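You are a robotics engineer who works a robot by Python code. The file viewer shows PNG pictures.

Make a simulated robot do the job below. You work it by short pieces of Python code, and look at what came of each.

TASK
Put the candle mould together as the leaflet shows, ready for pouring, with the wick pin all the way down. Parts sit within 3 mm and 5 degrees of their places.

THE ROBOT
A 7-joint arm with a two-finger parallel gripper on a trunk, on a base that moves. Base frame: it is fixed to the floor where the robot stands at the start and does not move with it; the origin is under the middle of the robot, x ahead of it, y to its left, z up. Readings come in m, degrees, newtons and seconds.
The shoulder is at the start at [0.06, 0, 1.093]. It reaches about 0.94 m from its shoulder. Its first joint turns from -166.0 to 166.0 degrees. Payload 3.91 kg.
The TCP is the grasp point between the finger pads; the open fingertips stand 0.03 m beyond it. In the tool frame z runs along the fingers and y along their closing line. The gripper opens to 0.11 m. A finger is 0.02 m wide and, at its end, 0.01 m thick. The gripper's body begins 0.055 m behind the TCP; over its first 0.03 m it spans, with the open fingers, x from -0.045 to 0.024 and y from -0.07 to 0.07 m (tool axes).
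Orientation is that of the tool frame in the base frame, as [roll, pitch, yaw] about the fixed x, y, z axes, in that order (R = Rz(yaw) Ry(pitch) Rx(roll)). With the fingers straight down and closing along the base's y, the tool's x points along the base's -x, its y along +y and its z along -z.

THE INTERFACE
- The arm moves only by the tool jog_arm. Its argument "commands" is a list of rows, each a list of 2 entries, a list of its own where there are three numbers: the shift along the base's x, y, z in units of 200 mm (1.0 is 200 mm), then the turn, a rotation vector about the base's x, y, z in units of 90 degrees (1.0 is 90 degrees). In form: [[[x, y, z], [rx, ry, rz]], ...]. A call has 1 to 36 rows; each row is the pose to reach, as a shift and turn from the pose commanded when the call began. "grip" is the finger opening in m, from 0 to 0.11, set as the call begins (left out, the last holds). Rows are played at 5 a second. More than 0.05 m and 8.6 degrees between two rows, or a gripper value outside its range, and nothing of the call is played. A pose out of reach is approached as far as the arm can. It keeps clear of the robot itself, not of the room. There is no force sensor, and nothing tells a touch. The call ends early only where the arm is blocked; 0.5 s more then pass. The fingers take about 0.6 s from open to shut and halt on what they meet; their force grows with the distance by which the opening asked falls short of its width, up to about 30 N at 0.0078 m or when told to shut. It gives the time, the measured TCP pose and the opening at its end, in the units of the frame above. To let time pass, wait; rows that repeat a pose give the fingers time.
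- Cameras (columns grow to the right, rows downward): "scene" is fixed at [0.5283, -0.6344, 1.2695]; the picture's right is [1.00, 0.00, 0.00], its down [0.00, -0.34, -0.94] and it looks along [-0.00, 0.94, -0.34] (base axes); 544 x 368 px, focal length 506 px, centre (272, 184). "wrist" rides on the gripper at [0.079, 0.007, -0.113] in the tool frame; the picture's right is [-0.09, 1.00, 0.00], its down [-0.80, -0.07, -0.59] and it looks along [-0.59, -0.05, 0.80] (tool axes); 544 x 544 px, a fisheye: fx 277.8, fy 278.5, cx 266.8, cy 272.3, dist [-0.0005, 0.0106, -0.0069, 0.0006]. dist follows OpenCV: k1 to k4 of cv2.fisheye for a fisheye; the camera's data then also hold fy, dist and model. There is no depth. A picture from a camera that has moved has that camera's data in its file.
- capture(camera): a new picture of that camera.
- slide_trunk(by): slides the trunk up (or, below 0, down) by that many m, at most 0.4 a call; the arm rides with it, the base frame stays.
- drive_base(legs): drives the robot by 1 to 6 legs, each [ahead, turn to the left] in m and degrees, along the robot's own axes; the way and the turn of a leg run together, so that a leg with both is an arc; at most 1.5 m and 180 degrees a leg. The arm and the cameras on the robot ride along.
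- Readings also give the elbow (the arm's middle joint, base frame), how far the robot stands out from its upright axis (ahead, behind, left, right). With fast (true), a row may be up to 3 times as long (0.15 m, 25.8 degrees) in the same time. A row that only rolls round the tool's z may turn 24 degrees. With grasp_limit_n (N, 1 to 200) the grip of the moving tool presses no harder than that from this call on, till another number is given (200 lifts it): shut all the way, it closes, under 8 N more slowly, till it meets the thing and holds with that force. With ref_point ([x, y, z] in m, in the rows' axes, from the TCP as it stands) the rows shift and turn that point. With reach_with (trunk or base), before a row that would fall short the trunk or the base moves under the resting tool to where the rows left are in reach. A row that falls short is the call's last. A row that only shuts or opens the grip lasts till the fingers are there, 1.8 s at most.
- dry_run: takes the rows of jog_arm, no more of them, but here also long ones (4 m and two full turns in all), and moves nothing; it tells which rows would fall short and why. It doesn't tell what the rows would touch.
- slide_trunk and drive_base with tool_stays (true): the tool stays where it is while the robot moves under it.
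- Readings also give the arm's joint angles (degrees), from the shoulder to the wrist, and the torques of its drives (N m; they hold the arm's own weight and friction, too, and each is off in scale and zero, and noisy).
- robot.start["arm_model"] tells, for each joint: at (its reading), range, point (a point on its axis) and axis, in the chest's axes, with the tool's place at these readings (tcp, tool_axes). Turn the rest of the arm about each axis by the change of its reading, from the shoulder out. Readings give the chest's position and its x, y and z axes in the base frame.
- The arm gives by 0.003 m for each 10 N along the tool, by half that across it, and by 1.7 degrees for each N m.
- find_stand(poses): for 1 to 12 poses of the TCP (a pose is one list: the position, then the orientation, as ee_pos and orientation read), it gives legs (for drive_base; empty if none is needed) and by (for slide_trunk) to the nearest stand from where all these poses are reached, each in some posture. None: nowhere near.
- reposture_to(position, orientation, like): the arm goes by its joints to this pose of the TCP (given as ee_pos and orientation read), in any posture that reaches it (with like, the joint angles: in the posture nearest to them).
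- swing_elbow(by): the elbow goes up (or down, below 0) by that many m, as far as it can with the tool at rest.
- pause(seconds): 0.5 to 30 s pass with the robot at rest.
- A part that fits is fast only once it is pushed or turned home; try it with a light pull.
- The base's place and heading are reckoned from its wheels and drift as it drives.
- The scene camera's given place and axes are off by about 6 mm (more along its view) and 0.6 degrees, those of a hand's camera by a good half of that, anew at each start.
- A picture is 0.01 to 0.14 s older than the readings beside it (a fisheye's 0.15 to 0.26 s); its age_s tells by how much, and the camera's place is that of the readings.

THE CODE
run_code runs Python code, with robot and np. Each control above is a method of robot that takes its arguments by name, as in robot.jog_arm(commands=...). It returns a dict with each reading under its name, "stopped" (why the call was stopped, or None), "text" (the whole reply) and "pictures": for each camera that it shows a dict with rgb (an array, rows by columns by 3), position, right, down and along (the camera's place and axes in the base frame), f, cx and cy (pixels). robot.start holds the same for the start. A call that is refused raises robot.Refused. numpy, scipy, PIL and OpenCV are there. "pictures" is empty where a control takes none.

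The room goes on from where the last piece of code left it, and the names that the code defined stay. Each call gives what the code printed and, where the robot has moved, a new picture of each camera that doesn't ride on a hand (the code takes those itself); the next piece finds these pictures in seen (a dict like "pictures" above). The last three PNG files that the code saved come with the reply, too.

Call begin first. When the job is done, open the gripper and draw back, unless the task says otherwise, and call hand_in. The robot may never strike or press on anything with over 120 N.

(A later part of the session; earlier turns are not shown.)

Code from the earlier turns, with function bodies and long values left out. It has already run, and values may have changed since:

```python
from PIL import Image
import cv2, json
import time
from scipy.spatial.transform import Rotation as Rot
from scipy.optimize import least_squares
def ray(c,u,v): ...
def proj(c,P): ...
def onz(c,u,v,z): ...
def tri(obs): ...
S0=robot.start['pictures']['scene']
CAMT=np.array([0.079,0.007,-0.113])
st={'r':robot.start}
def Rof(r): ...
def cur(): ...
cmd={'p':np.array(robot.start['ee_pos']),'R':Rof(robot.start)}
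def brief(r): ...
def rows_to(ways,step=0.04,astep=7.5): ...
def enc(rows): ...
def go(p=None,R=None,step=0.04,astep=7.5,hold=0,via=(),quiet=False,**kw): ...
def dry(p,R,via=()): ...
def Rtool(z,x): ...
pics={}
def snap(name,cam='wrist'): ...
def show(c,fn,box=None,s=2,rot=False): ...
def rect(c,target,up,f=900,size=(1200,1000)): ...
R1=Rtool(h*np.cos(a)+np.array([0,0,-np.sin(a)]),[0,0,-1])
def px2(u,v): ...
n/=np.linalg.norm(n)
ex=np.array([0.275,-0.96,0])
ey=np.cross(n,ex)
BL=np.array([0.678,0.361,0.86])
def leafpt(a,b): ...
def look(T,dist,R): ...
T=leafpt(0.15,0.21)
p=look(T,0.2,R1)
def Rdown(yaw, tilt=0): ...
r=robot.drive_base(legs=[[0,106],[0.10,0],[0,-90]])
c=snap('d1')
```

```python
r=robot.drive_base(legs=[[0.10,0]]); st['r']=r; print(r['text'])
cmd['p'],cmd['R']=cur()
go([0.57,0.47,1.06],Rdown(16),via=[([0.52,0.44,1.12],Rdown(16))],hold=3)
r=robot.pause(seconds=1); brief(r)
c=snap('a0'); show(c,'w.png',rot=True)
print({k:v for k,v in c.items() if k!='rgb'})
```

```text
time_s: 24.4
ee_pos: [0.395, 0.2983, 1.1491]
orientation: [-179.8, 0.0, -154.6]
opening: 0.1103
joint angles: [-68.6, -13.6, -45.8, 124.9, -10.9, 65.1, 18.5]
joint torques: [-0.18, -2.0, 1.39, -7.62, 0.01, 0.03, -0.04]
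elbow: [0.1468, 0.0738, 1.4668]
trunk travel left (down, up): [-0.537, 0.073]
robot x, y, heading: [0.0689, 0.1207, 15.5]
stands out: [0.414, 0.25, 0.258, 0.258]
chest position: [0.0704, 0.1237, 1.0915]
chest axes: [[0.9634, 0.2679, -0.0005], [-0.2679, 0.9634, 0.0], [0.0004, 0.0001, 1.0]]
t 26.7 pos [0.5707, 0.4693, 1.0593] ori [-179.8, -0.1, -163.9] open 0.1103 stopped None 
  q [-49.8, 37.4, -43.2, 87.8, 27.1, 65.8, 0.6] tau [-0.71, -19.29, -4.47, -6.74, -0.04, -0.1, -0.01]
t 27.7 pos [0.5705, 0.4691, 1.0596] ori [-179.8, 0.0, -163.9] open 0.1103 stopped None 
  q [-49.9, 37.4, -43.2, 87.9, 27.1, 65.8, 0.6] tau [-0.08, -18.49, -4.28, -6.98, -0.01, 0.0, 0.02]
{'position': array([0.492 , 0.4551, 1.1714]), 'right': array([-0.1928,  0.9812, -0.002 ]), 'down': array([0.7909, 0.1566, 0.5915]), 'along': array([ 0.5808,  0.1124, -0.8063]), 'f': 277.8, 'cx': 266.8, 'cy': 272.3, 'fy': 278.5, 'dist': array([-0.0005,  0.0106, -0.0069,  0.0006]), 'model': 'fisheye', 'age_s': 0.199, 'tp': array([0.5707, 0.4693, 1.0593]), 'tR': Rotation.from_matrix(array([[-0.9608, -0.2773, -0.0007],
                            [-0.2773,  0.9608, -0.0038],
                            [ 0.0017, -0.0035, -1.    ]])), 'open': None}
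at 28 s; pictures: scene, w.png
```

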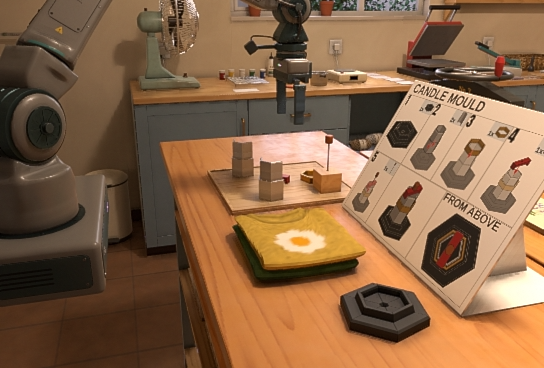

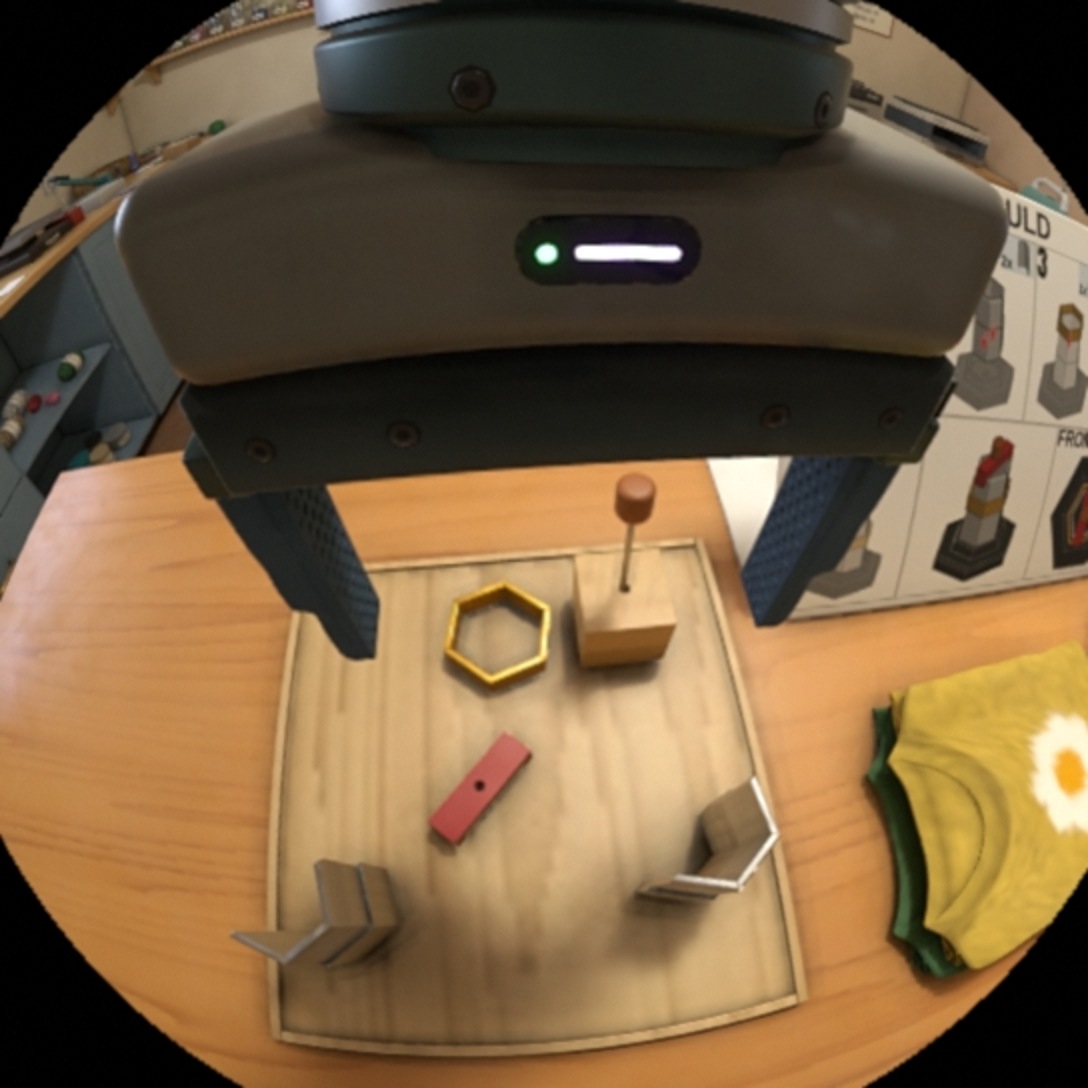

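```python
views=[('a1',[0.55,0.47,1.05],-29,0),('a2',[0.55,0.46,1.05],-74,0),('a3',[0.55,0.48,1.05],61,0),('a4',[0.54,0.49,1.05],106,0),('a5',[0.52,0.48,1.05],150,0),('a6',[0.50,0.45,1.03],16,25)]
for nm,p,y,t in views:
    via=[]
    if nm=='a3': via=[([0.55,0.47,1.06],Rdown(0))]
    if nm=='a6': via=[([0.53,0.47,1.06],Rdown(80))]
    go(p,Rdown(y,t),via=via,hold=4); snap(nm)
def mont(ims,fn,cols=3):
    h=max(i.shape[0] for i in ims); w=max(i.shape[1] for i in ims); rws=(len(ims)+cols-1)//cols
    M=np.zeros((rws*h,cols*w,3),np.uint8)
    for k,i in enumerate(ims): M[k//cols*h:k//cols*h+i.shape[0],k%cols*w:k%cols*w+i.shape[1]]=i
    Image.fromarray(M).save(fn)
mont([pics[v[0]]['rgb'] for v in views],'m.png')
```

```text
t 30.0 pos [0.5491, 0.4687, 1.0511] ori [180.0, -0.1, 150.8] open 0.1103 stopped None 
  q [-58.3, 39.5, -53.5, 92.5, 34.2, 65.7, 41.2] tau [0.14, -18.1, -5.27, -6.72, -0.03, 0.02, -0.01]
t 32.1 pos [0.5493, 0.4593, 1.0489] ori [179.9, -0.2, 105.9] open 0.1103 stopped None 
  q [-62.8, 43.9, -63.3, 94.0, 41.8, 68.8, 79.4] tau [0.13, -17.47, -6.47, -6.06, -0.04, -0.02, -0.03]
t 36.8 pos [0.5499, 0.4802, 1.05] ori [-180.0, -0.1, -119.1] open 0.1103 stopped None 
  q [-46.0, 33.4, -32.4, 91.0, 19.6, 61.4, -36.9] tau [-0.03, -18.4, -3.17, -7.42, 0.0, 0.03, 0.05]
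t 39.1 pos [0.5382, 0.4894, 1.0504] ori [-180.0, 0.0, -74.3] open 0.1103 stopped None 
  q [-40.6, 31.2, -22.0, 91.5, 12.8, 59.9, -75.3] tau [0.14, -18.71, -2.01, -7.45, -0.04, 0.04, 0.05]
t 41.2 pos [0.5205, 0.4806, 1.0502] ori [-180.0, -0.1, -30.2] open 0.1103 stopped None 
  q [-35.2, 27.2, -12.8, 96.4, 6.7, 57.1, -114.0] tau [-0.18, -17.85, -1.19, -7.63, -0.04, 0.03, 0.06]
t 46.1 pos [0.4983, 0.4492, 1.0299] ori [179.7, 24.9, -164.3] open 0.1103 stopped None 
  q [-73.9, 23.9, -53.1, 121.4, 21.9, 22.1, 8.1] tau [0.17, -12.05, -3.22, -7.0, -0.1, -0.4, -0.03]
at 46 s; pictures: scene, m.png
```

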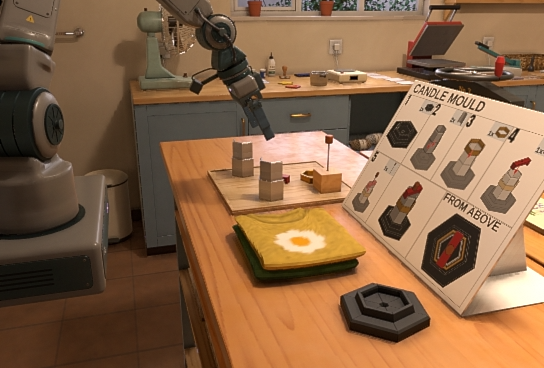

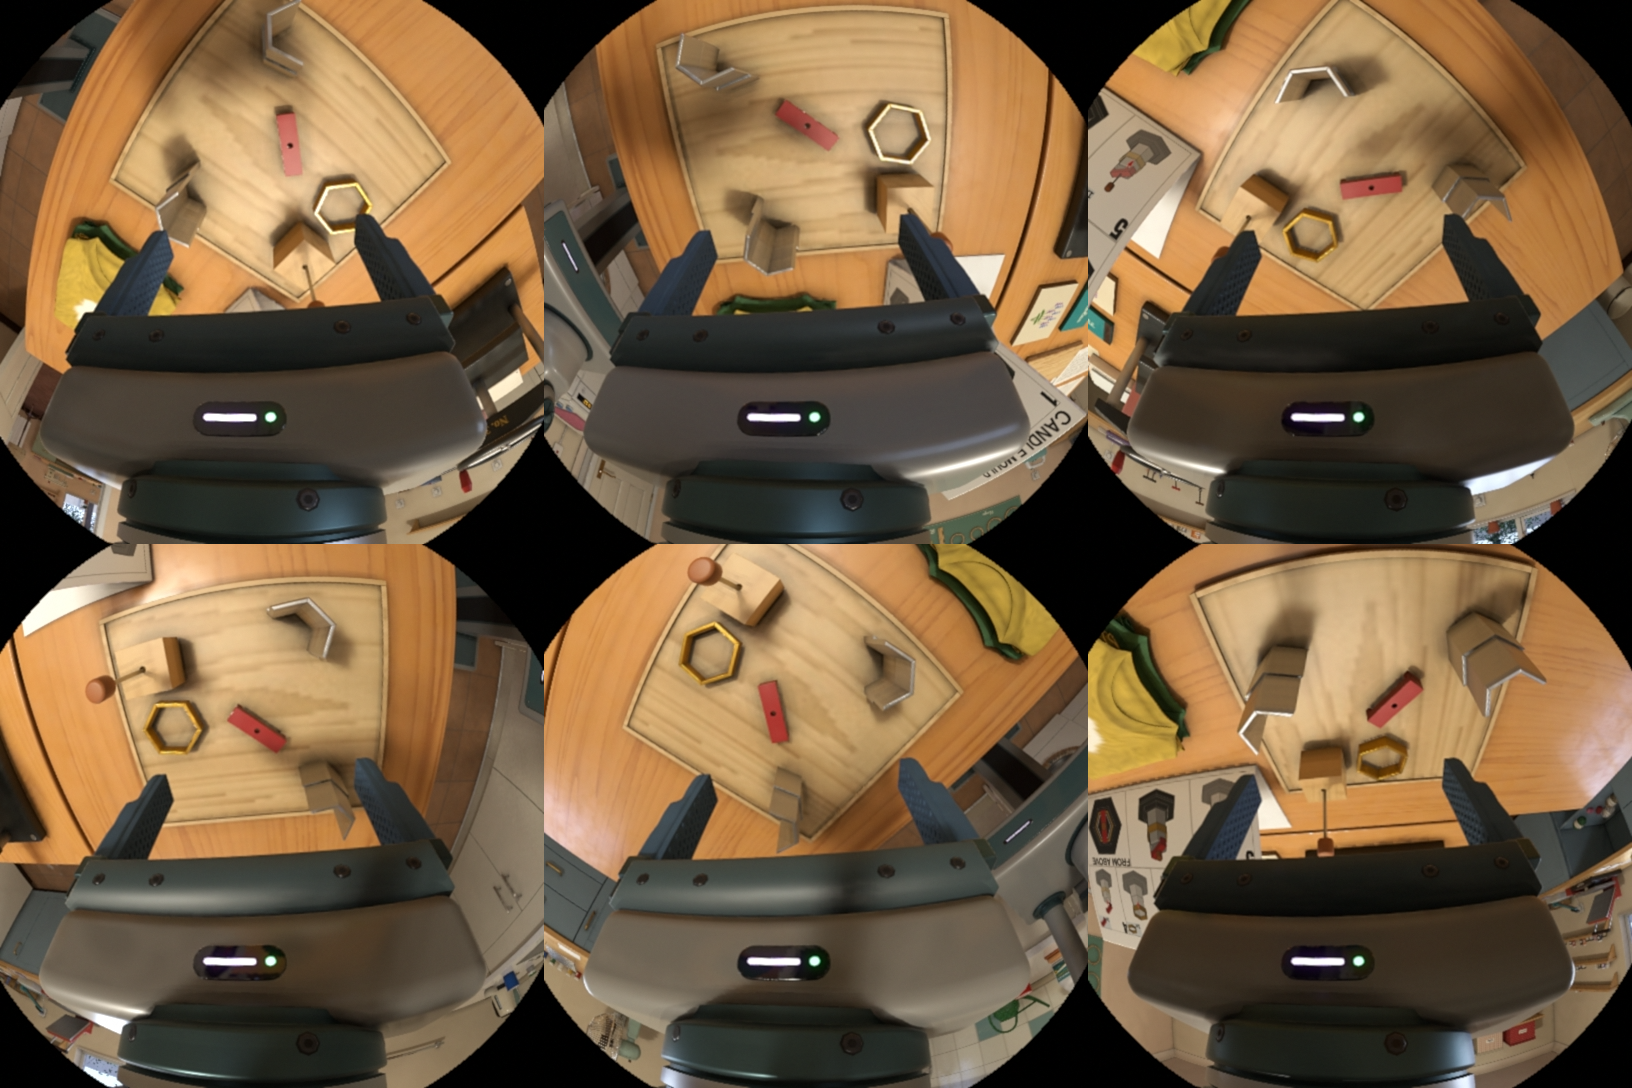

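```python
def ortho(c,cen,z,half=0.15,res=0.0005):
    n=int(round(2*half/res)); U,V=np.meshgrid(np.arange(n),np.arange(n))
    P=np.stack([cen[0]+(U-n/2)*res,cen[1]-(V-n/2)*res,np.full(U.shape,z)],-1)
    m=proj(c,P).astype(np.float32)
    return cv2.remap(c['rgb'],m[...,0],m[...,1],cv2.INTER_CUBIC)
names=['a0','a1','a2','a3','a4','a5','a6']
mont([ortho(pics[n],(0.55,0.48),0.865,0.17,0.0007) for n in names],'m.png',4)
for n in names:
    c=pics[n]; Rc=np.stack([c['right'],c['down'],c['along']],1)
    print(n,c['tR'].inv().apply(c['position']-c['tp']), Rot.from_matrix(c['tR'].as_matrix().T@Rc).as_rotvec(degrees=True))
```

```text
a0 [ 0.0797  0.0078 -0.112 ] [-27.5958 -29.9607  91.4909]
a1 [ 0.0788  0.0074 -0.111 ] [-27.5596 -30.2258  91.5762]
a2 [ 0.0784  0.0073 -0.1127] [-27.6971 -30.195   91.4067]
a3 [ 0.0804  0.0092 -0.1131] [-27.4999 -30.1034  91.5009]
a4 [ 0.0786  0.0074 -0.1125] [-27.4899 -29.9633  91.363 ]
a5 [ 0.0765  0.0092 -0.1121] [-27.2968 -30.1289  91.6776]
a6 [ 0.0777  0.0059 -0.1129] [-27.616  -30.3836  91.5075]
at 46 s; pictures: m.png
```

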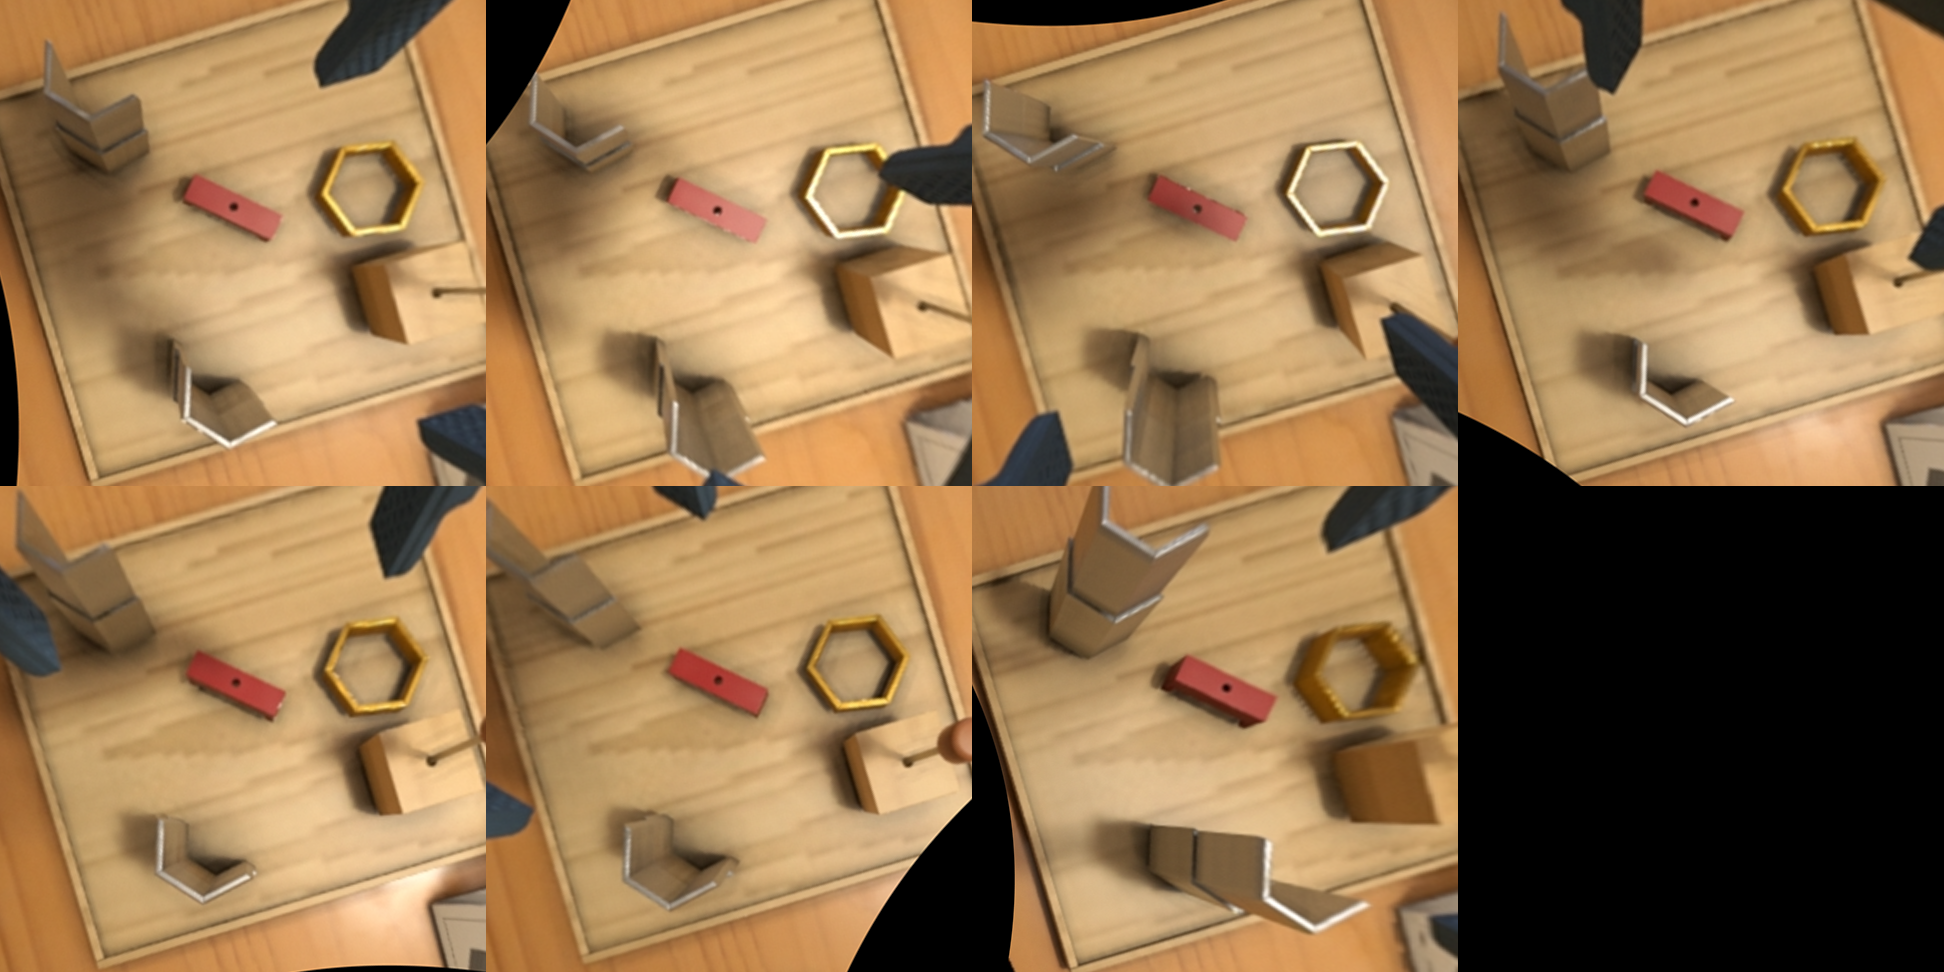

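```python
def hp(im):
    g=np.log(im.astype(np.float32).mean(2)+10); return cv2.GaussianBlur(g,(0,0),1.2)-cv2.GaussianBlur(g,(0,0),6)
def tracks(names,cen,z,half=0.16,res=0.0005,ps=28,sr=16,stepg=24,thr=0.75,cams=None):
    cams=cams or {n:pics[n] for n in names}
    O={n:ortho(cams[n],cen,z,half,res) for n in names}; H={n:hp(O[n]) for n in names}
    N=H[names[0]].shape[0]; out=[]
    for gy in range(ps+sr,N-ps-sr,stepg):
        for gx in range(ps+sr,N-ps-sr,stepg):
            best=None
            for ref in names:
                T=H[ref][gy-ps:gy+ps+1,gx-ps:gx+ps+1]
                if np.abs(T).max()>0.09: continue
                obs=[(ref,gx,gy)]
                for n in names:
                    if n==ref: continue
                    Sx=H[n][gy-ps-sr:gy+ps+sr+1,gx-ps-sr:gx+ps+sr+1]
                    M=cv2.matchTemplate(Sx,T,cv2.TM_CCOEFF_NORMED); _,mx,_,(x,y)=cv2.minMaxLoc(M)
                    if mx<thr or x in(0,2*sr) or y in(0,2*sr): continue
                    g=np.array([M[y,x+1]-M[y,x-1],M[y+1,x]-M[y-1,x]])/2
                    hxy=(M[y+1,x+1]+M[y-1,x-1]-M[y+1,x-1]-M[y-1,x+1])/4
                    Hs=np.array([[M[y,x+1]+M[y,x-1]-2*mx,hxy],[hxy,M[y+1,x]+M[y-1,x]-2*mx]])
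                    if np.linalg.eigvalsh(-Hs)[0]<0.008: continue
                    d=-np.linalg.solve(Hs,g)
                    if np.abs(d).max()>1: continue
                    obs.append((n,gx+x-sr+d[0],gy+y-sr+d[1]))
                if best is None or len(obs)>len(best): best=obs
            if best and len(best)>=3:
                out.append([(n,*proj(cams[n],[cen[0]+(x-N/2)*res,cen[1]-(y-N/2)*res,z])) for n,x,y in best])
    return out
TR=tracks(names,(0.55,0.48),0.862)
print(len(TR),[sum(any(o[0]==n for o in t) for t in TR) for n in names])
def adj(c,d):
    Rc=np.stack([c['right'],c['down'],c['along']],1)
    R2=Rc@Rot.from_rotvec(d[3:6]).as_matrix()
    e=dict(c); e['position']=np.array(c['position'])+Rc@d[:3]; e['right'],e['down'],e['along']=R2.T; return e
def rays(c,uv):
    uv=np.asarray(uv,float); x=(uv[:,0]-c['cx'])/c['f']; y=(uv[:,1]-c['cy'])/c['fy']; td=np.hypot(x,y); k=c['dist']; t=td.copy()
    for _ in range(8): t=td/(1+k[0]*t**2+k[1]*t**4+k[2]*t**6+k[3]*t**8)
    s=np.sin(t)/np.maximum(td,1e-9)
    return np.outer(x*s,c['right'])+np.outer(y*s,c['down'])+np.outer(np.cos(t),c['along'])
def packed(TR,names):
    D={n:([],[]) for n in names}
    for i,t in enumerate(TR):
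        for n,u,v in t: D[n][0].append(i); D[n][1].append((u,v))
    return D
def planeres(cams,D,nT,z):
    idx=[];P=[]
    for n,(ii,uv) in D.items():
        if not ii: continue
        d=rays(cams[n],uv); o=cams[n]['position']; P.append((o+d*((z-o[2])/d[:,2])[:,None])[:,:2]); idx+=ii
    P=np.concatenate(P); idx=np.array(idx); m=np.zeros((nT,2)); np.add.at(m,idx,P); m/=np.bincount(idx,minlength=nT)[:,None]
    return (P-m[idx]).ravel()*1000
D=packed(TR,names)
Rm=Rot.from_rotvec([-27.54,-30.14,91.50],degrees=True); tm=np.array([0.0786,0.0077,-0.1124])
def from_ee(c):
    e=dict(c); e['position']=c['tp']+c['tR'].apply(tm); e['right'],e['down'],e['along']=(c['tR']*Rm).as_matrix().T; return e
for lab,f in (('given',lambda c:c),('ee',from_ee)):
    base={n:f(pics[n]) for n in names}
    fun=lambda x: planeres({n:adj(base[n],x[:6]) for n in names},D,len(TR),x[6])
    s=least_squares(fun,np.r_[np.zeros(6),0.862],loss='soft_l1',f_scale=0.5,x_scale=1e-3)
    print(lab,s.x[:3]*1000,np.degrees(s.x[3:6]),s.x[6],'med',np.median(np.abs(s.fun)),'rms',s.fun.std(), 'before',np.median(np.abs(fun(np.r_[np.zeros(6),s.x[6]]))))
```

```text
102 [86, 73, 74, 86, 84, 87, 58]
given [ 9.5922  4.0541 -2.5952] [-0.0705 -1.8365  1.4412] 0.8735803828092827 med 0.32720401402289157 rms 0.5569643567690092 before 2.90646959361987
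ee [0.6601 0.6426 0.7833] [-0.0079  1.0638 -0.7314] 0.8655732998244359 med 0.3168459726534123 rms 0.6085741451356202 before 2.1933860963197773
at 46 s; pictures: none, as the robot has not moved
```

```python
T0=np.array([0.54,0.48,0.865])
views=[('b0',16,0,0.42),('b1',-40,15,0.40),('b2',-70,25,0.33),('b3',-20,30,0.33),('b4',50,30,0.33),('b5',90,20,0.36),('b6',120,10,0.40),('b7',60,-15,0.33),('b8',16,-15,0.30),('b9',-30,-10,0.28),('b10',16,0,0.26)]
for nm,y,t,d in views:
    R=Rdown(y,t); p=look(T0,d,R); print(nm,p, 'tip z',(p+R.apply([0,0,0.03]))[2]); 
    dry(p,R)
```

```text
b0 [0.5169 0.4661 1.1586] tip z 1.12856
every row is in reach
b1 [0.4656 0.5333 1.1244] tip z 1.0954438868326375
every row is in reach
b2 [0.5025 0.5626 1.0506] tip z 1.023429782028654
every row is in reach
b3 [0.4378 0.5098 1.042 ] tip z 1.0160515222437265
every row is in reach
b4 [0.4771 0.3941 1.042 ] tip z 1.0160515222437265
every row is in reach
b5 [0.547  0.3891 1.0825] tip z 1.054325818142506
every row is in reach
b6 [0.5802 0.4244 1.1314] tip z 1.1018434415545757
every row is in reach
b7 [0.5711 0.5198 1.0653] tip z 1.036333819448302
every row is in reach
b8 [0.5898 0.487  1.0353] tip z 1.0063421906145986
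every row is in reach
b9 [0.5679 0.4558 1.0191] tip z 0.9895319510966808
every row is in reach
b10 [0.5554 0.4771 1.0037] tip z 0.9736799999999999
every row is in reach
at 46 s; pictures: scene
```

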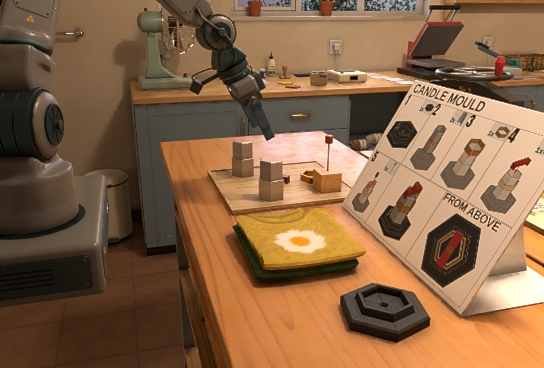

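```python
for nm,y,t,d in views:
    R=Rdown(y,t); p=look(T0,d,R); go(p,R,hold=4,quiet=True); snap(nm)
go([0.55,0.45,1.08],Rdown(16),quiet=True)
names=['a0','a1','a2','a3','a4','a5','a6']+[v[0] for v in views]
TR=tracks(names,(0.55,0.48),0.865,stepg=28)
print(len(TR),[sum(any(o[0]==n for o in t) for t in TR) for n in names])
mont([pics[v[0]]['rgb'][:330] for v in views],'m.png',3)
```

```text
119 [77, 79, 65, 82, 66, 70, 62, 68, 63, 49, 66, 56, 54, 69, 73, 64, 68, 74]
at 72 s; pictures: scene, m.png
```

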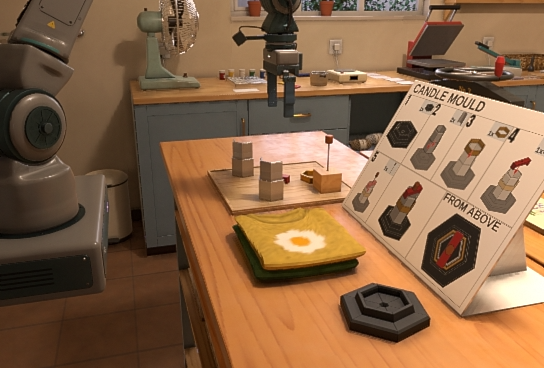

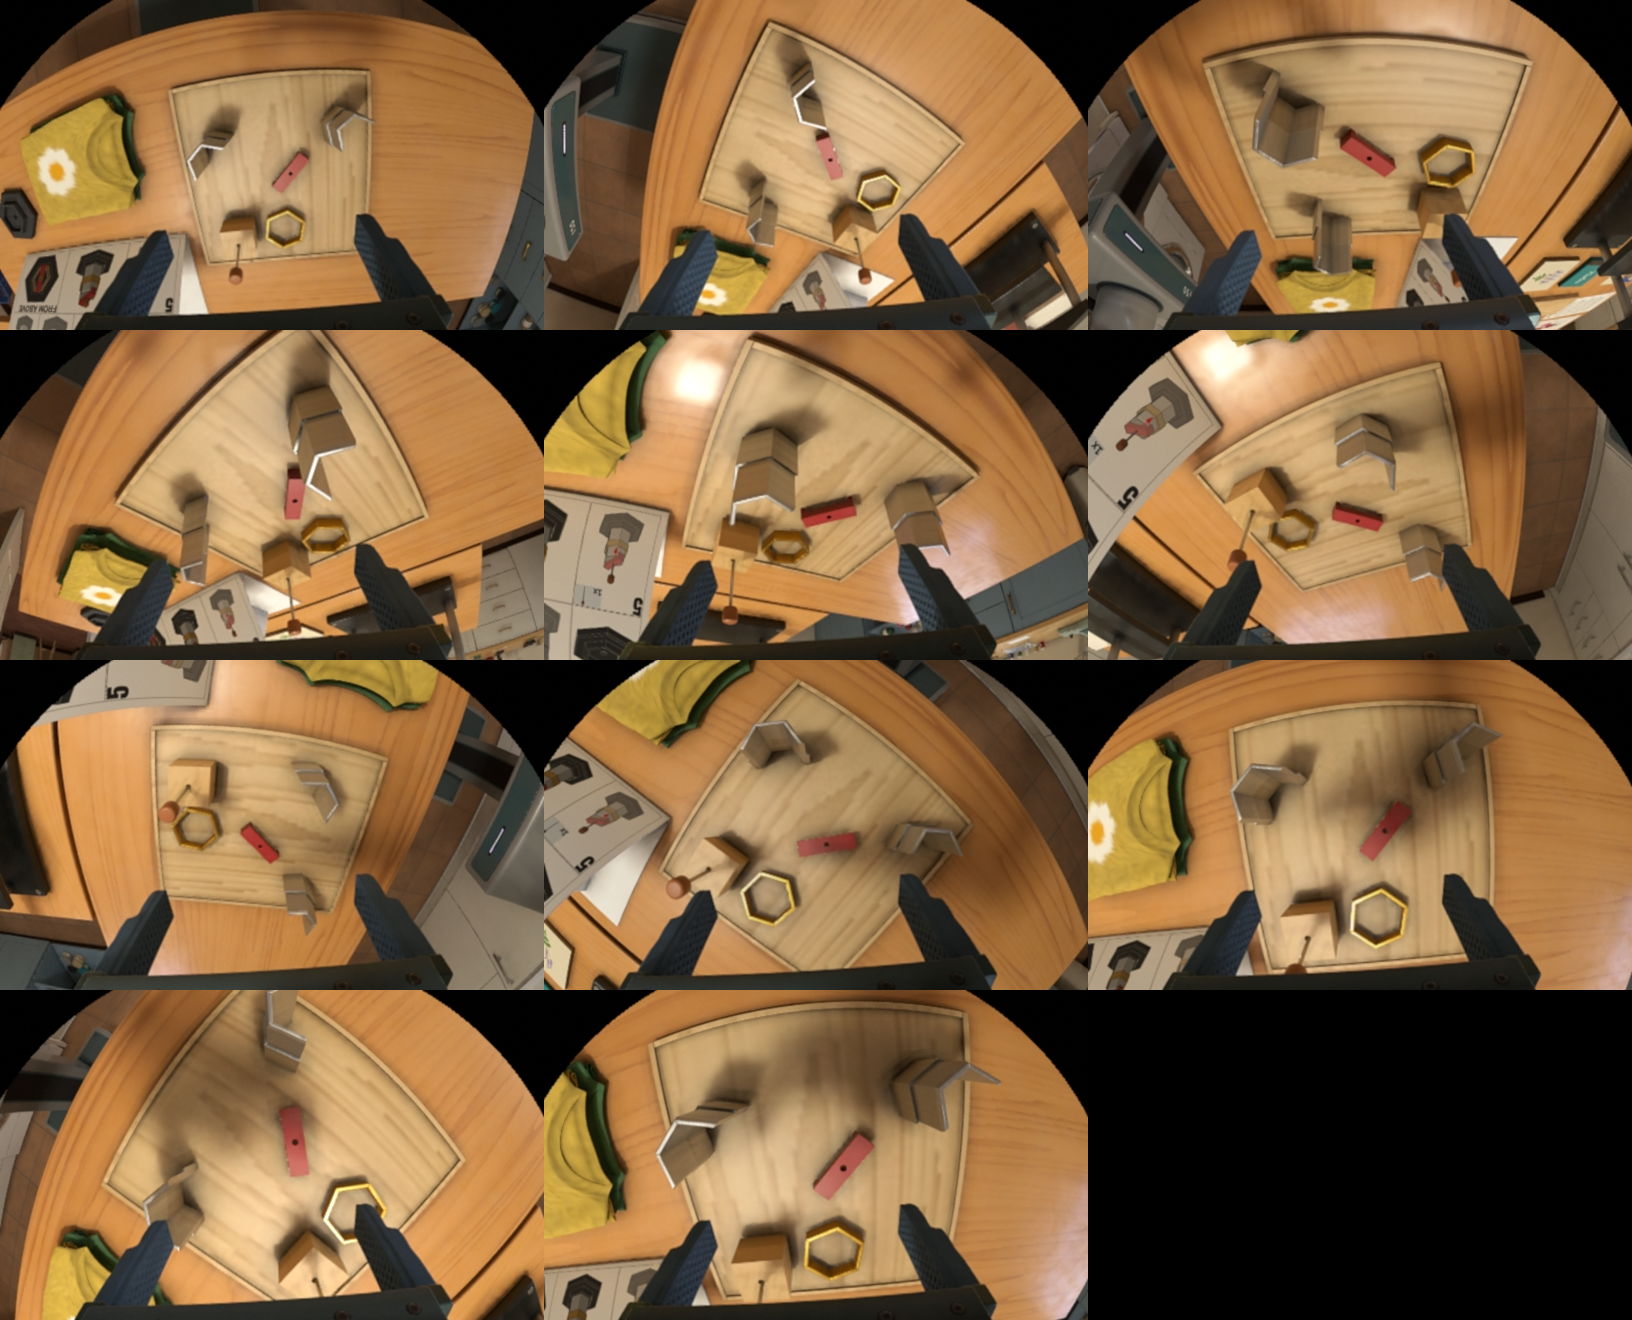

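```python
from scipy.sparse import lil_matrix
def Rc_(c): return np.stack([c['right'],c['down'],c['along']],1)
def dpose(a,b): # b relative to a, in a's camera axes
    Ra=Rc_(a); return np.r_[Ra.T@(b['position']-a['position']),Rot.from_matrix(Ra.T@Rc_(b)).as_rotvec()]
def avgcam(c):
    return adj(c,dpose(c,from_ee(c))/2)
def BA(TR,names,f,sp=0.0007,sa=0.1,spx=0.3,z0=0.865):
    D=packed(TR,names); base={n:f(pics[n]) for n in names}; nT=len(TR); nV=len(names)
    P0=np.array([np.mean([onz(base[n],u,v,z0) for n,u,v in t],0) for t in TR])
    def cams(x): return {n:adj(adj(base[n],x[6+6*i:12+6*i]),x[:6]) for i,n in enumerate(names)}
    def fun(x):
        C=cams(x); P=x[6+6*nV:].reshape(-1,3); r=[]
        for n in names:
            e=((proj(C[n],P[D[n][0]])-np.array(D[n][1]))/spx).ravel(); r.append(np.sign(e)*np.sqrt(2*np.log1p(e*e/2)))
        r.append((x[6:6+6*nV].reshape(-1,6)/np.r_[[sp]*3,[np.radians(sa)]*3]).ravel())
        r.append(x[:6]/np.r_[[0.003]*3,[np.radians(0.4)]*3])
        return np.concatenate(r)
    x0=np.r_[np.zeros(6+6*nV),P0.ravel()]; m=len(fun(x0)); S=lil_matrix((m,len(x0)),dtype=int); k=0
    for i,n in enumerate(names):
        for j in D[n][0]:
            S[k:k+2,:6]=1; S[k:k+2,6+6*i:12+6*i]=1; S[k:k+2,6+6*nV+3*j:9+6*nV+3*j]=1; k+=2
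    for j in range(6*nV): S[k+j,6+j]=1
    for j in range(6): S[k+6*nV+j,j]=1
    from scipy.optimize._numdiff import approx_derivative,group_columns
    from scipy.sparse import csr_matrix
    S=csr_matrix(S); g=group_columns(S); x=x0; lam=1e-3
    for it in range(40):
        r=fun(x); J=approx_derivative(fun,x,method='2-point',abs_step=1e-7,sparsity=(S,g)); Hh=(J.T@J).toarray(); gr=J.T@r
        while True:
            dx=-np.linalg.solve(Hh+lam*np.diag(np.diag(Hh))+1e-3*np.eye(len(x)),gr); r2=fun(x+dx)
            if r2@r2<r@r or lam>1e3: break
            lam*=5
        x=x+dx; lam/=8
        if r@r-r2@r2<0.02: break
    cov=np.linalg.inv(Hh+1e-3*np.eye(len(x)))
    V=x[6:6+6*nV].reshape(-1,6); P=x[6+6*nV:].reshape(-1,3)
    print('it',it,'cost',r2@r2,'mount',x[:3]*1000,np.degrees(x[3:6]),'sd',np.sqrt(np.diag(cov))[:3]*1000,np.degrees(np.sqrt(np.diag(cov))[3:6]))
    print(' view sd',V[:,:3].std(0)*1000,np.degrees(V[:,3:].std(0)),' z med',np.median(P[:,2]),'px',np.median(np.abs(r2[:k]))*spx)
    return x[:6],cams(x),P
t0=time.time()
for lab,f in (('given',lambda c:c),('ee',from_ee),('avg',avgcam)):
    print(lab); res=BA(TR,names,f)
print(time.time()-t0)
```

```text
given
it 32 cost 1287.51750936886 mount [4.0903 0.2113 0.5701] [-0.2108 -0.0253 -0.0648] sd [0.3965 0.7462 1.2552] [0.0521 0.1023 0.1034]
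 view sd [0.4531 0.4659 0.6408] [0.0491 0.0445 0.0626]  z med 0.8683124859220204 px 0.09419357537562574
ee
it 35 cost 1285.1394847865408 mount [4.2562 0.5876 0.7156] [-0.183  -0.0675  0.0524] sd [0.3982 0.7456 1.2544] [0.0518 0.1027 0.1038]
 view sd [0.5003 0.3603 0.5008] [0.0296 0.0529 0.0676]  z med 0.8685795262496708 px 0.09678796692000173
avg
it 21 cost 1267.8320798172624 mount [4.1812 0.3928 0.6763] [-0.196  -0.0482 -0.0051] sd [0.3975 0.7458 1.2545] [0.0519 0.1026 0.1037]
 view sd [0.3593 0.2802 0.4478] [0.0272 0.0365 0.0519]  z med 0.8684460457817004 px 0.09436527348130415
8.797374725341797
at 72 s; pictures: none, as the robot has not moved
```

```python
MNT,CAMS,PTS=res
def cal(c): return adj(avgcam(c),MNT)
def toolcam(c=None):
    e=dict(c or pics['a0']); e['position']=tm.copy(); e['right'],e['down'],e['along']=Rm.as_matrix().T; return adj(e,MNT)
def overlay(c,segs,box,s=6,pts=(),img=None):
    im=cv2.resize((c['rgb'] if img is None else img)[box[1]:box[3],box[0]:box[2]],None,fx=s,fy=s,interpolation=cv2.INTER_CUBIC).copy()
    f=lambda P:(proj(c,P)-np.array(box[:2])+0.5)*s-0.5
    for sg in segs:
        a,b=np.array(sg[0],float),np.array(sg[1],float); col=sg[2] if len(sg)>2 else (0,255,0)
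        q=f(a+np.linspace(0,1,8)[:,None]*(b-a))
        cv2.polylines(im,[np.round(q*16).astype(np.int32)],False,col,1,cv2.LINE_AA,4)
    for P in pts:
        q=f(np.array(P,float)); cv2.circle(im,tuple(np.round(q*16).astype(int)),48,(255,0,255),1,cv2.LINE_AA,4)
    return im
def boxsegs(lo,hi):
    S=[]
    for ax in range(3):
        o=[i for i in range(3) if i!=ax]
        for a in (lo,hi):
            for b in (lo,hi):
                p=np.zeros(3);p[o[0]]=a[o[0]];p[o[1]]=b[o[1]];q=p.copy();p[ax]=lo[ax];q[ax]=hi[ax];S.append((p,q))
    return S
def fingsegs(op): return boxsegs([-0.01,op/2,0.0],[0.01,op/2+0.01,0.03])+boxsegs([-0.01,-op/2-0.01,0.0],[0.01,-op/2,0.03])
tc=toolcam(pics['b0']); print(tc['position'])
Image.fromarray(overlay(tc,fingsegs(0.1103),(90,190,450,330),4)).save('o.png')
```

```text
[ 0.0775  0.0118 -0.1121]
at 72 s; pictures: o.png
```

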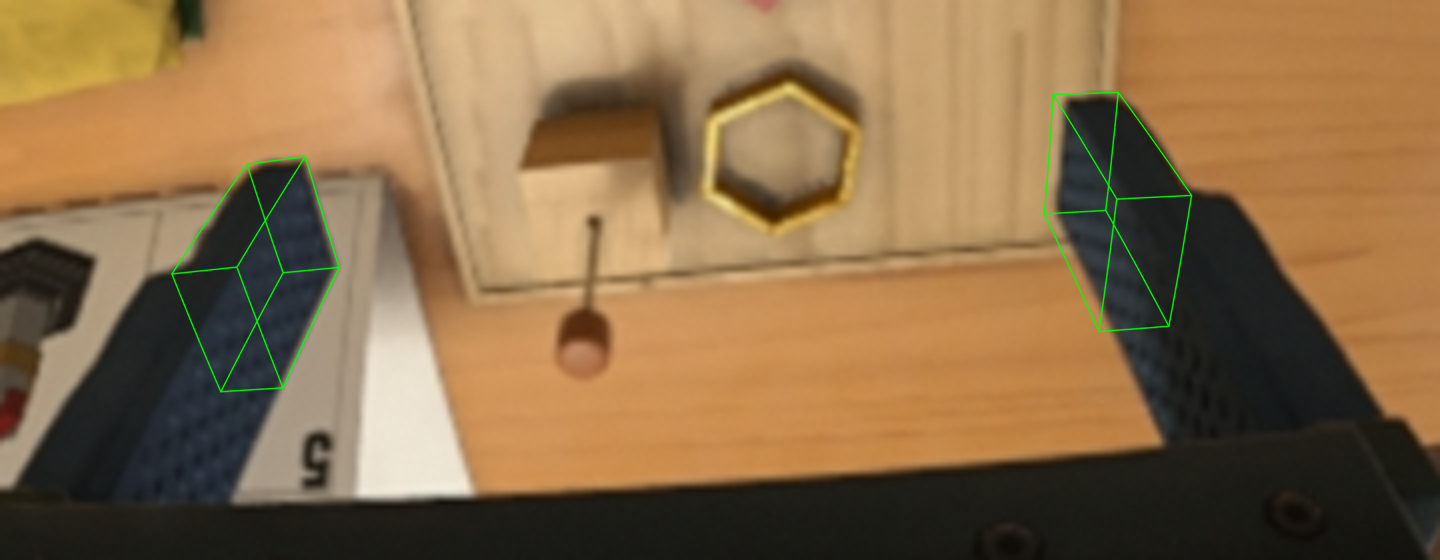

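```python
def gridimg(c,cen,z,half=0.04,res=0.0002,lab=''):
    im=ortho(c,cen,z,half,res).copy(); n=im.shape[0]
    for k in np.arange(np.ceil((cen[0]-half)*100),np.floor((cen[0]+half)*100)+1):
        u=int(round((k/100-cen[0])/res+n/2)); cv2.putText(im,'%d'%k,(u-8,12),0,0.35,(255,255,255),1)
        for j in np.arange(np.ceil((cen[1]-half)*100),np.floor((cen[1]+half)*100)+1):
            v=int(round(-(j/100-cen[1])/res+n/2)); cv2.drawMarker(im,(u,v),(0,255,255),cv2.MARKER_CROSS,5,1); cv2.putText(im,'%d'%j,(0,v+4),0,0.35,(255,255,255),1)
    cv2.putText(im,lab,(n-60,n-8),0,0.6,(255,255,255),1)
    return im
mont([gridimg(CAMS[n],(0.52,0.385),0.95,lab=n) for n in ['a0','a2','a3','a4','a5','a6','b4','b10']],'m1.png',4)
mont([gridimg(CAMS[n],(0.445,0.55),0.95,lab=n) for n in ['a0','a1','a2','a3','a6','b2','b3','b10']],'m2.png',4)
```

```text
at 72 s; pictures: m1.png, m2.png
```

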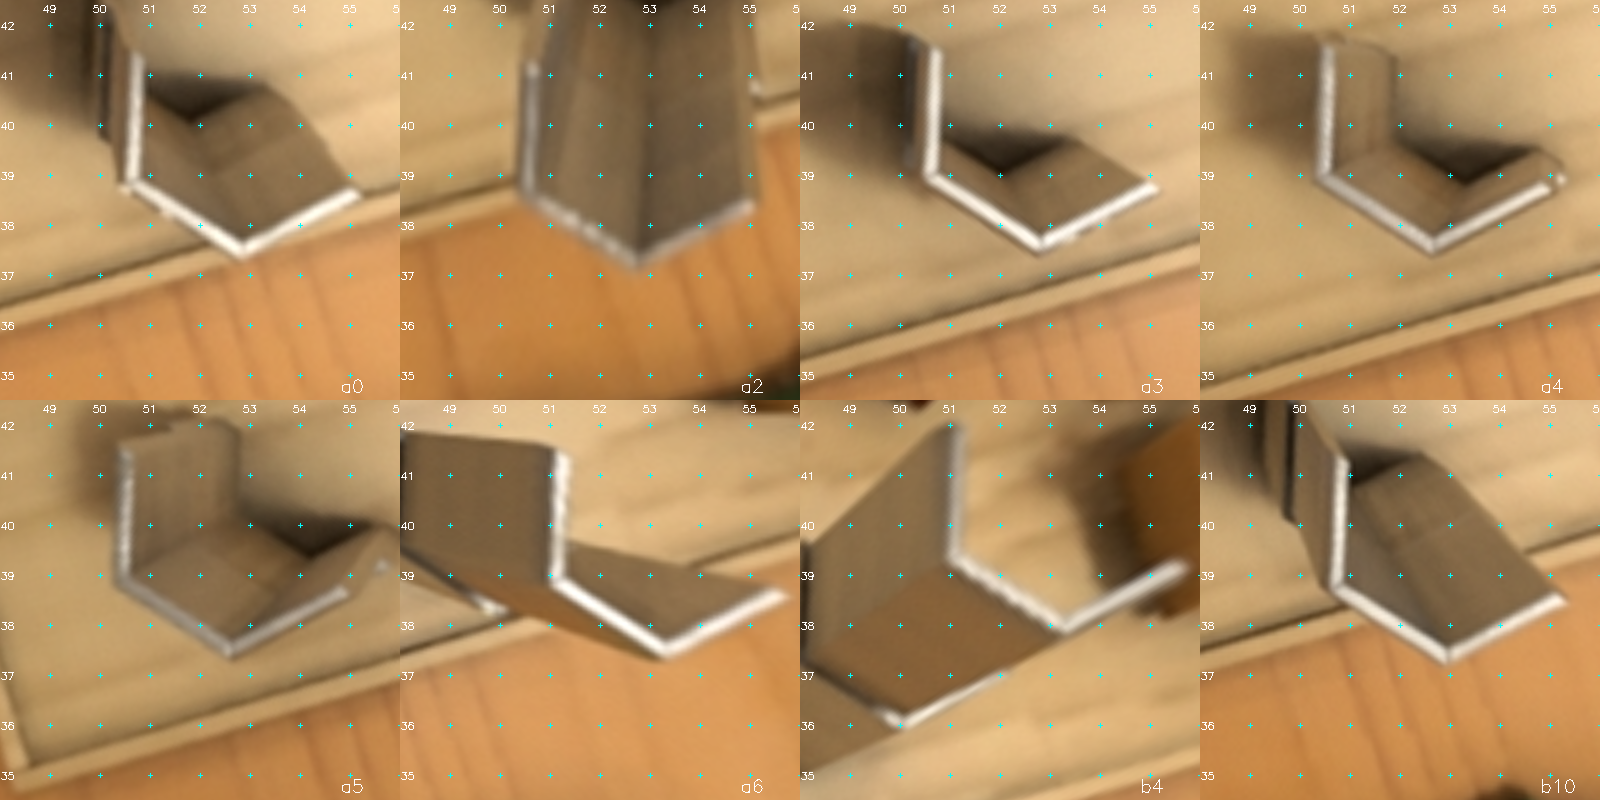

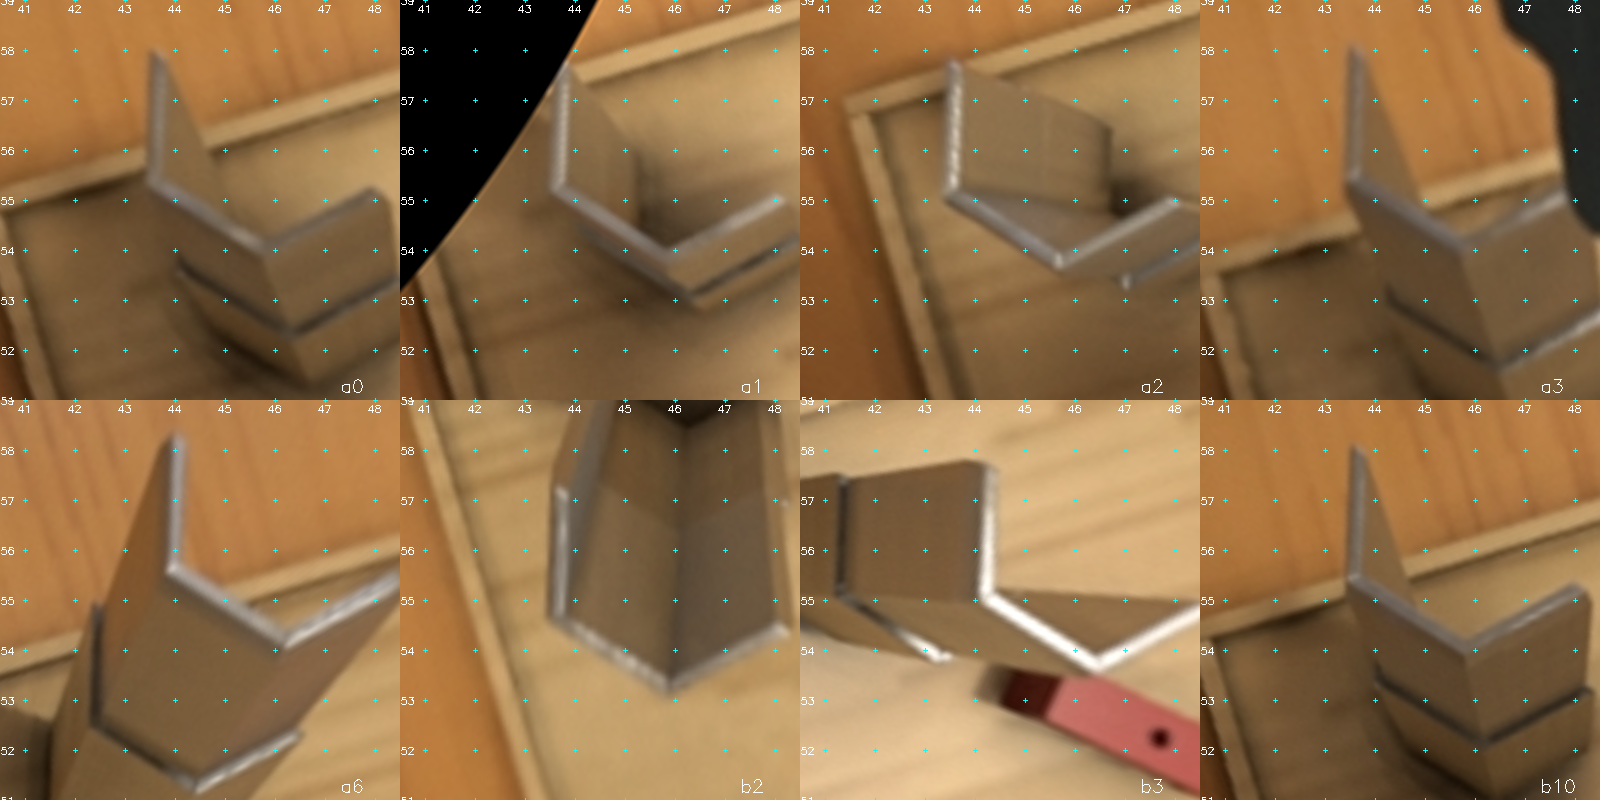

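```python
def unortho(c,cen,z,u,v,half=0.04,res=0.0002):
    n=int(round(2*half/res)); u%=n; v%=n
    return (c,*proj(c,[cen[0]+(u-n/2)*res,cen[1]-(v-n/2)*res,z]))
A={'a0':[(137,56),(132,182),(243,250),(357,194)],'a2':[(532,65),(528,196),(638,262),(752,206)],'a3':[(936,50),(931,177),(1042,244),(1155,187)],'a4':[(1329,47),(1324,176),(1434,245),(1548,187)],
'a5':[(128,447),(123,580),(231,650),(345,591)],'a6':[(563,455),(557,581),(667,650),(783,594)],'b4':[(959,425),(955,558),(1066,628),(1182,566)],'b10':[(1343,460),(1337,589),(1449,657),(1562,599)]}
B={'a0':[(158,54),(155,181),(264,247),(375,192)],'a1':[(563,65),(558,190),(667,256),(782,200)],'a2':[(956,63),(952,192),(1060,262),(1175,202)],
'a6':[(179,437),(174,567),(286,638),None],'b2':[(563,490),(558,618),(668,686),(785,628)],'b3':[(992,468),(987,597),(1098,663),None],'b10':[(1358,450),(1354,577),(1468,645),(1579,590)]}
def tripts(Dd,cen,z,cams=None,**k):
    cams=cams or CAMS; out=[]
    for i in range(len(next(iter(Dd.values())))):
        P,e=tri([unortho(cams[n],cen,z,*v[i],**k) for n,v in Dd.items() if v[i]]); out.append(P); print(P,np.abs(e).max())
    return np.array(out)
def fithalf(P):
    def f(x): a=x[2]+np.radians([-90,-30,30,90]); return (np.stack([x[0]+x[3]*np.cos(a),x[1]+x[3]*np.sin(a)],1)-P[:,:2]).ravel()
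    s=least_squares(f,[*(P[0,:2]+P[3,:2])/2,np.radians(240),0.025]); print('cen',s.x[:2],'dir',np.degrees(s.x[2]),'R',s.x[3],'apothem',s.x[3]*0.866,s.fun*1000); return s.x
PA=tripts(A,(0.52,0.385),0.95); HA=fithalf(PA)
PB=tripts(B,(0.445,0.55),0.95); HB=fithalf(PB)
print(np.percentile(PTS[:,2],[10,25,50,75,90]))
```

```text
[0.5072 0.4153 0.956 ] 1.2
[0.5063 0.3902 0.9558] 0.5
[0.5277 0.3769 0.9557] 0.5
[0.5497 0.3882 0.956 ] 0.4
cen [0.5285 0.4018] dir 237.66850425230837 R 0.02511991559954617 apothem 0.02175384690920698 [ 0.1281  0.01    0.0259 -0.05   -0.1929 -0.1792  0.0389  0.2192]
[0.4386 0.5758 0.9561] 0.8
[0.4377 0.5511 0.956 ] 0.8
[0.4591 0.5381 0.956 ] 0.6
[0.4811 0.5491 0.9558] 0.9
cen [0.4599 0.5627] dir 237.86099705955064 R 0.024968861569436198 apothem 0.02162303411913175 [ 0.171   0.1535  0.0844 -0.1287 -0.1431 -0.3296 -0.1123  0.3048]
[0.868  0.8683 0.8684 0.869  0.8694]
at 72 s; pictures: none, as the robot has not moved
```

```python
T1=np.array([0.686,-0.02,0.875])
viewsB=[('c0',16,0,0.22),('c1',-32,0,0.20),('c2',-80,0,0.22),('c3',-120,0,0.22),('c4',-30,25,0.22),('c5',30,30,0.22),('c6',75,10,0.22),('c7',110,0,0.22)]
go([0.62,0.0,1.08],Rdown(16),quiet=True)
for nm,y,t,d in viewsB:
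    R=Rdown(y,t); p=look(T1,d,R)
    tips=[p+R.apply([sx,sy,0.03]) for sx in(-.01,.01) for sy in(-.07,.07)]+[p+R.apply([0.11,0,-0.113])]
    print(nm,p,'minz',min(q[2] for q in tips),'leaf',min((q-BL)@n_ for q in tips for n_ in [np.array([-0.855,-0.245,0.456])]))
    go(p,R,hold=4,quiet=True); snap(nm)
mont([pics[v[0]]['rgb'][:330] for v in viewsB],'m.png',3)
go([0.64,0.0,1.05],Rdown(16),via=[([0.66,-0.02,1.03],Rdown(70))])
```

```text
c0 [ 0.711  -0.0201  0.975 ] minz 0.94496 leaf 0.09499443989878167
c1 [ 0.7069 -0.0413  0.9556] minz 0.9256 leaf 0.051570091271316225
c2 [ 0.6833 -0.0449  0.975 ] minz 0.94496 leaf 0.07081915266786704
c3 [ 0.6679 -0.0373  0.975 ] minz 0.94496 leaf 0.09527126876013181
c4 [ 0.6648 -0.0158  0.9757] minz 0.9443219484454538 leaf 0.08773922484659505
c5 [ 0.6642 -0.0407  0.9736] minz 0.9425871372487592 leaf 0.11692135919491015
c6 [ 0.6944 -0.0157  0.9776] minz 0.9463282248880711 leaf 0.058975024516769975
c7 [0.6844 0.0049 0.975 ] minz 0.94496 leaf 0.05780072173303358
t 96.9 pos [0.6401, 0.0006, 1.0508] ori [179.9, 0.1, -164.3] open 0.1103 stopped None 
  q [6.4, 32.1, -34.2, 93.9, 20.3, 60.3, -47.0] tau [-0.07, -17.85, -2.69, -7.55, -0.06, 0.1, 0.01]
at 97 s; pictures: scene, m.png
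```

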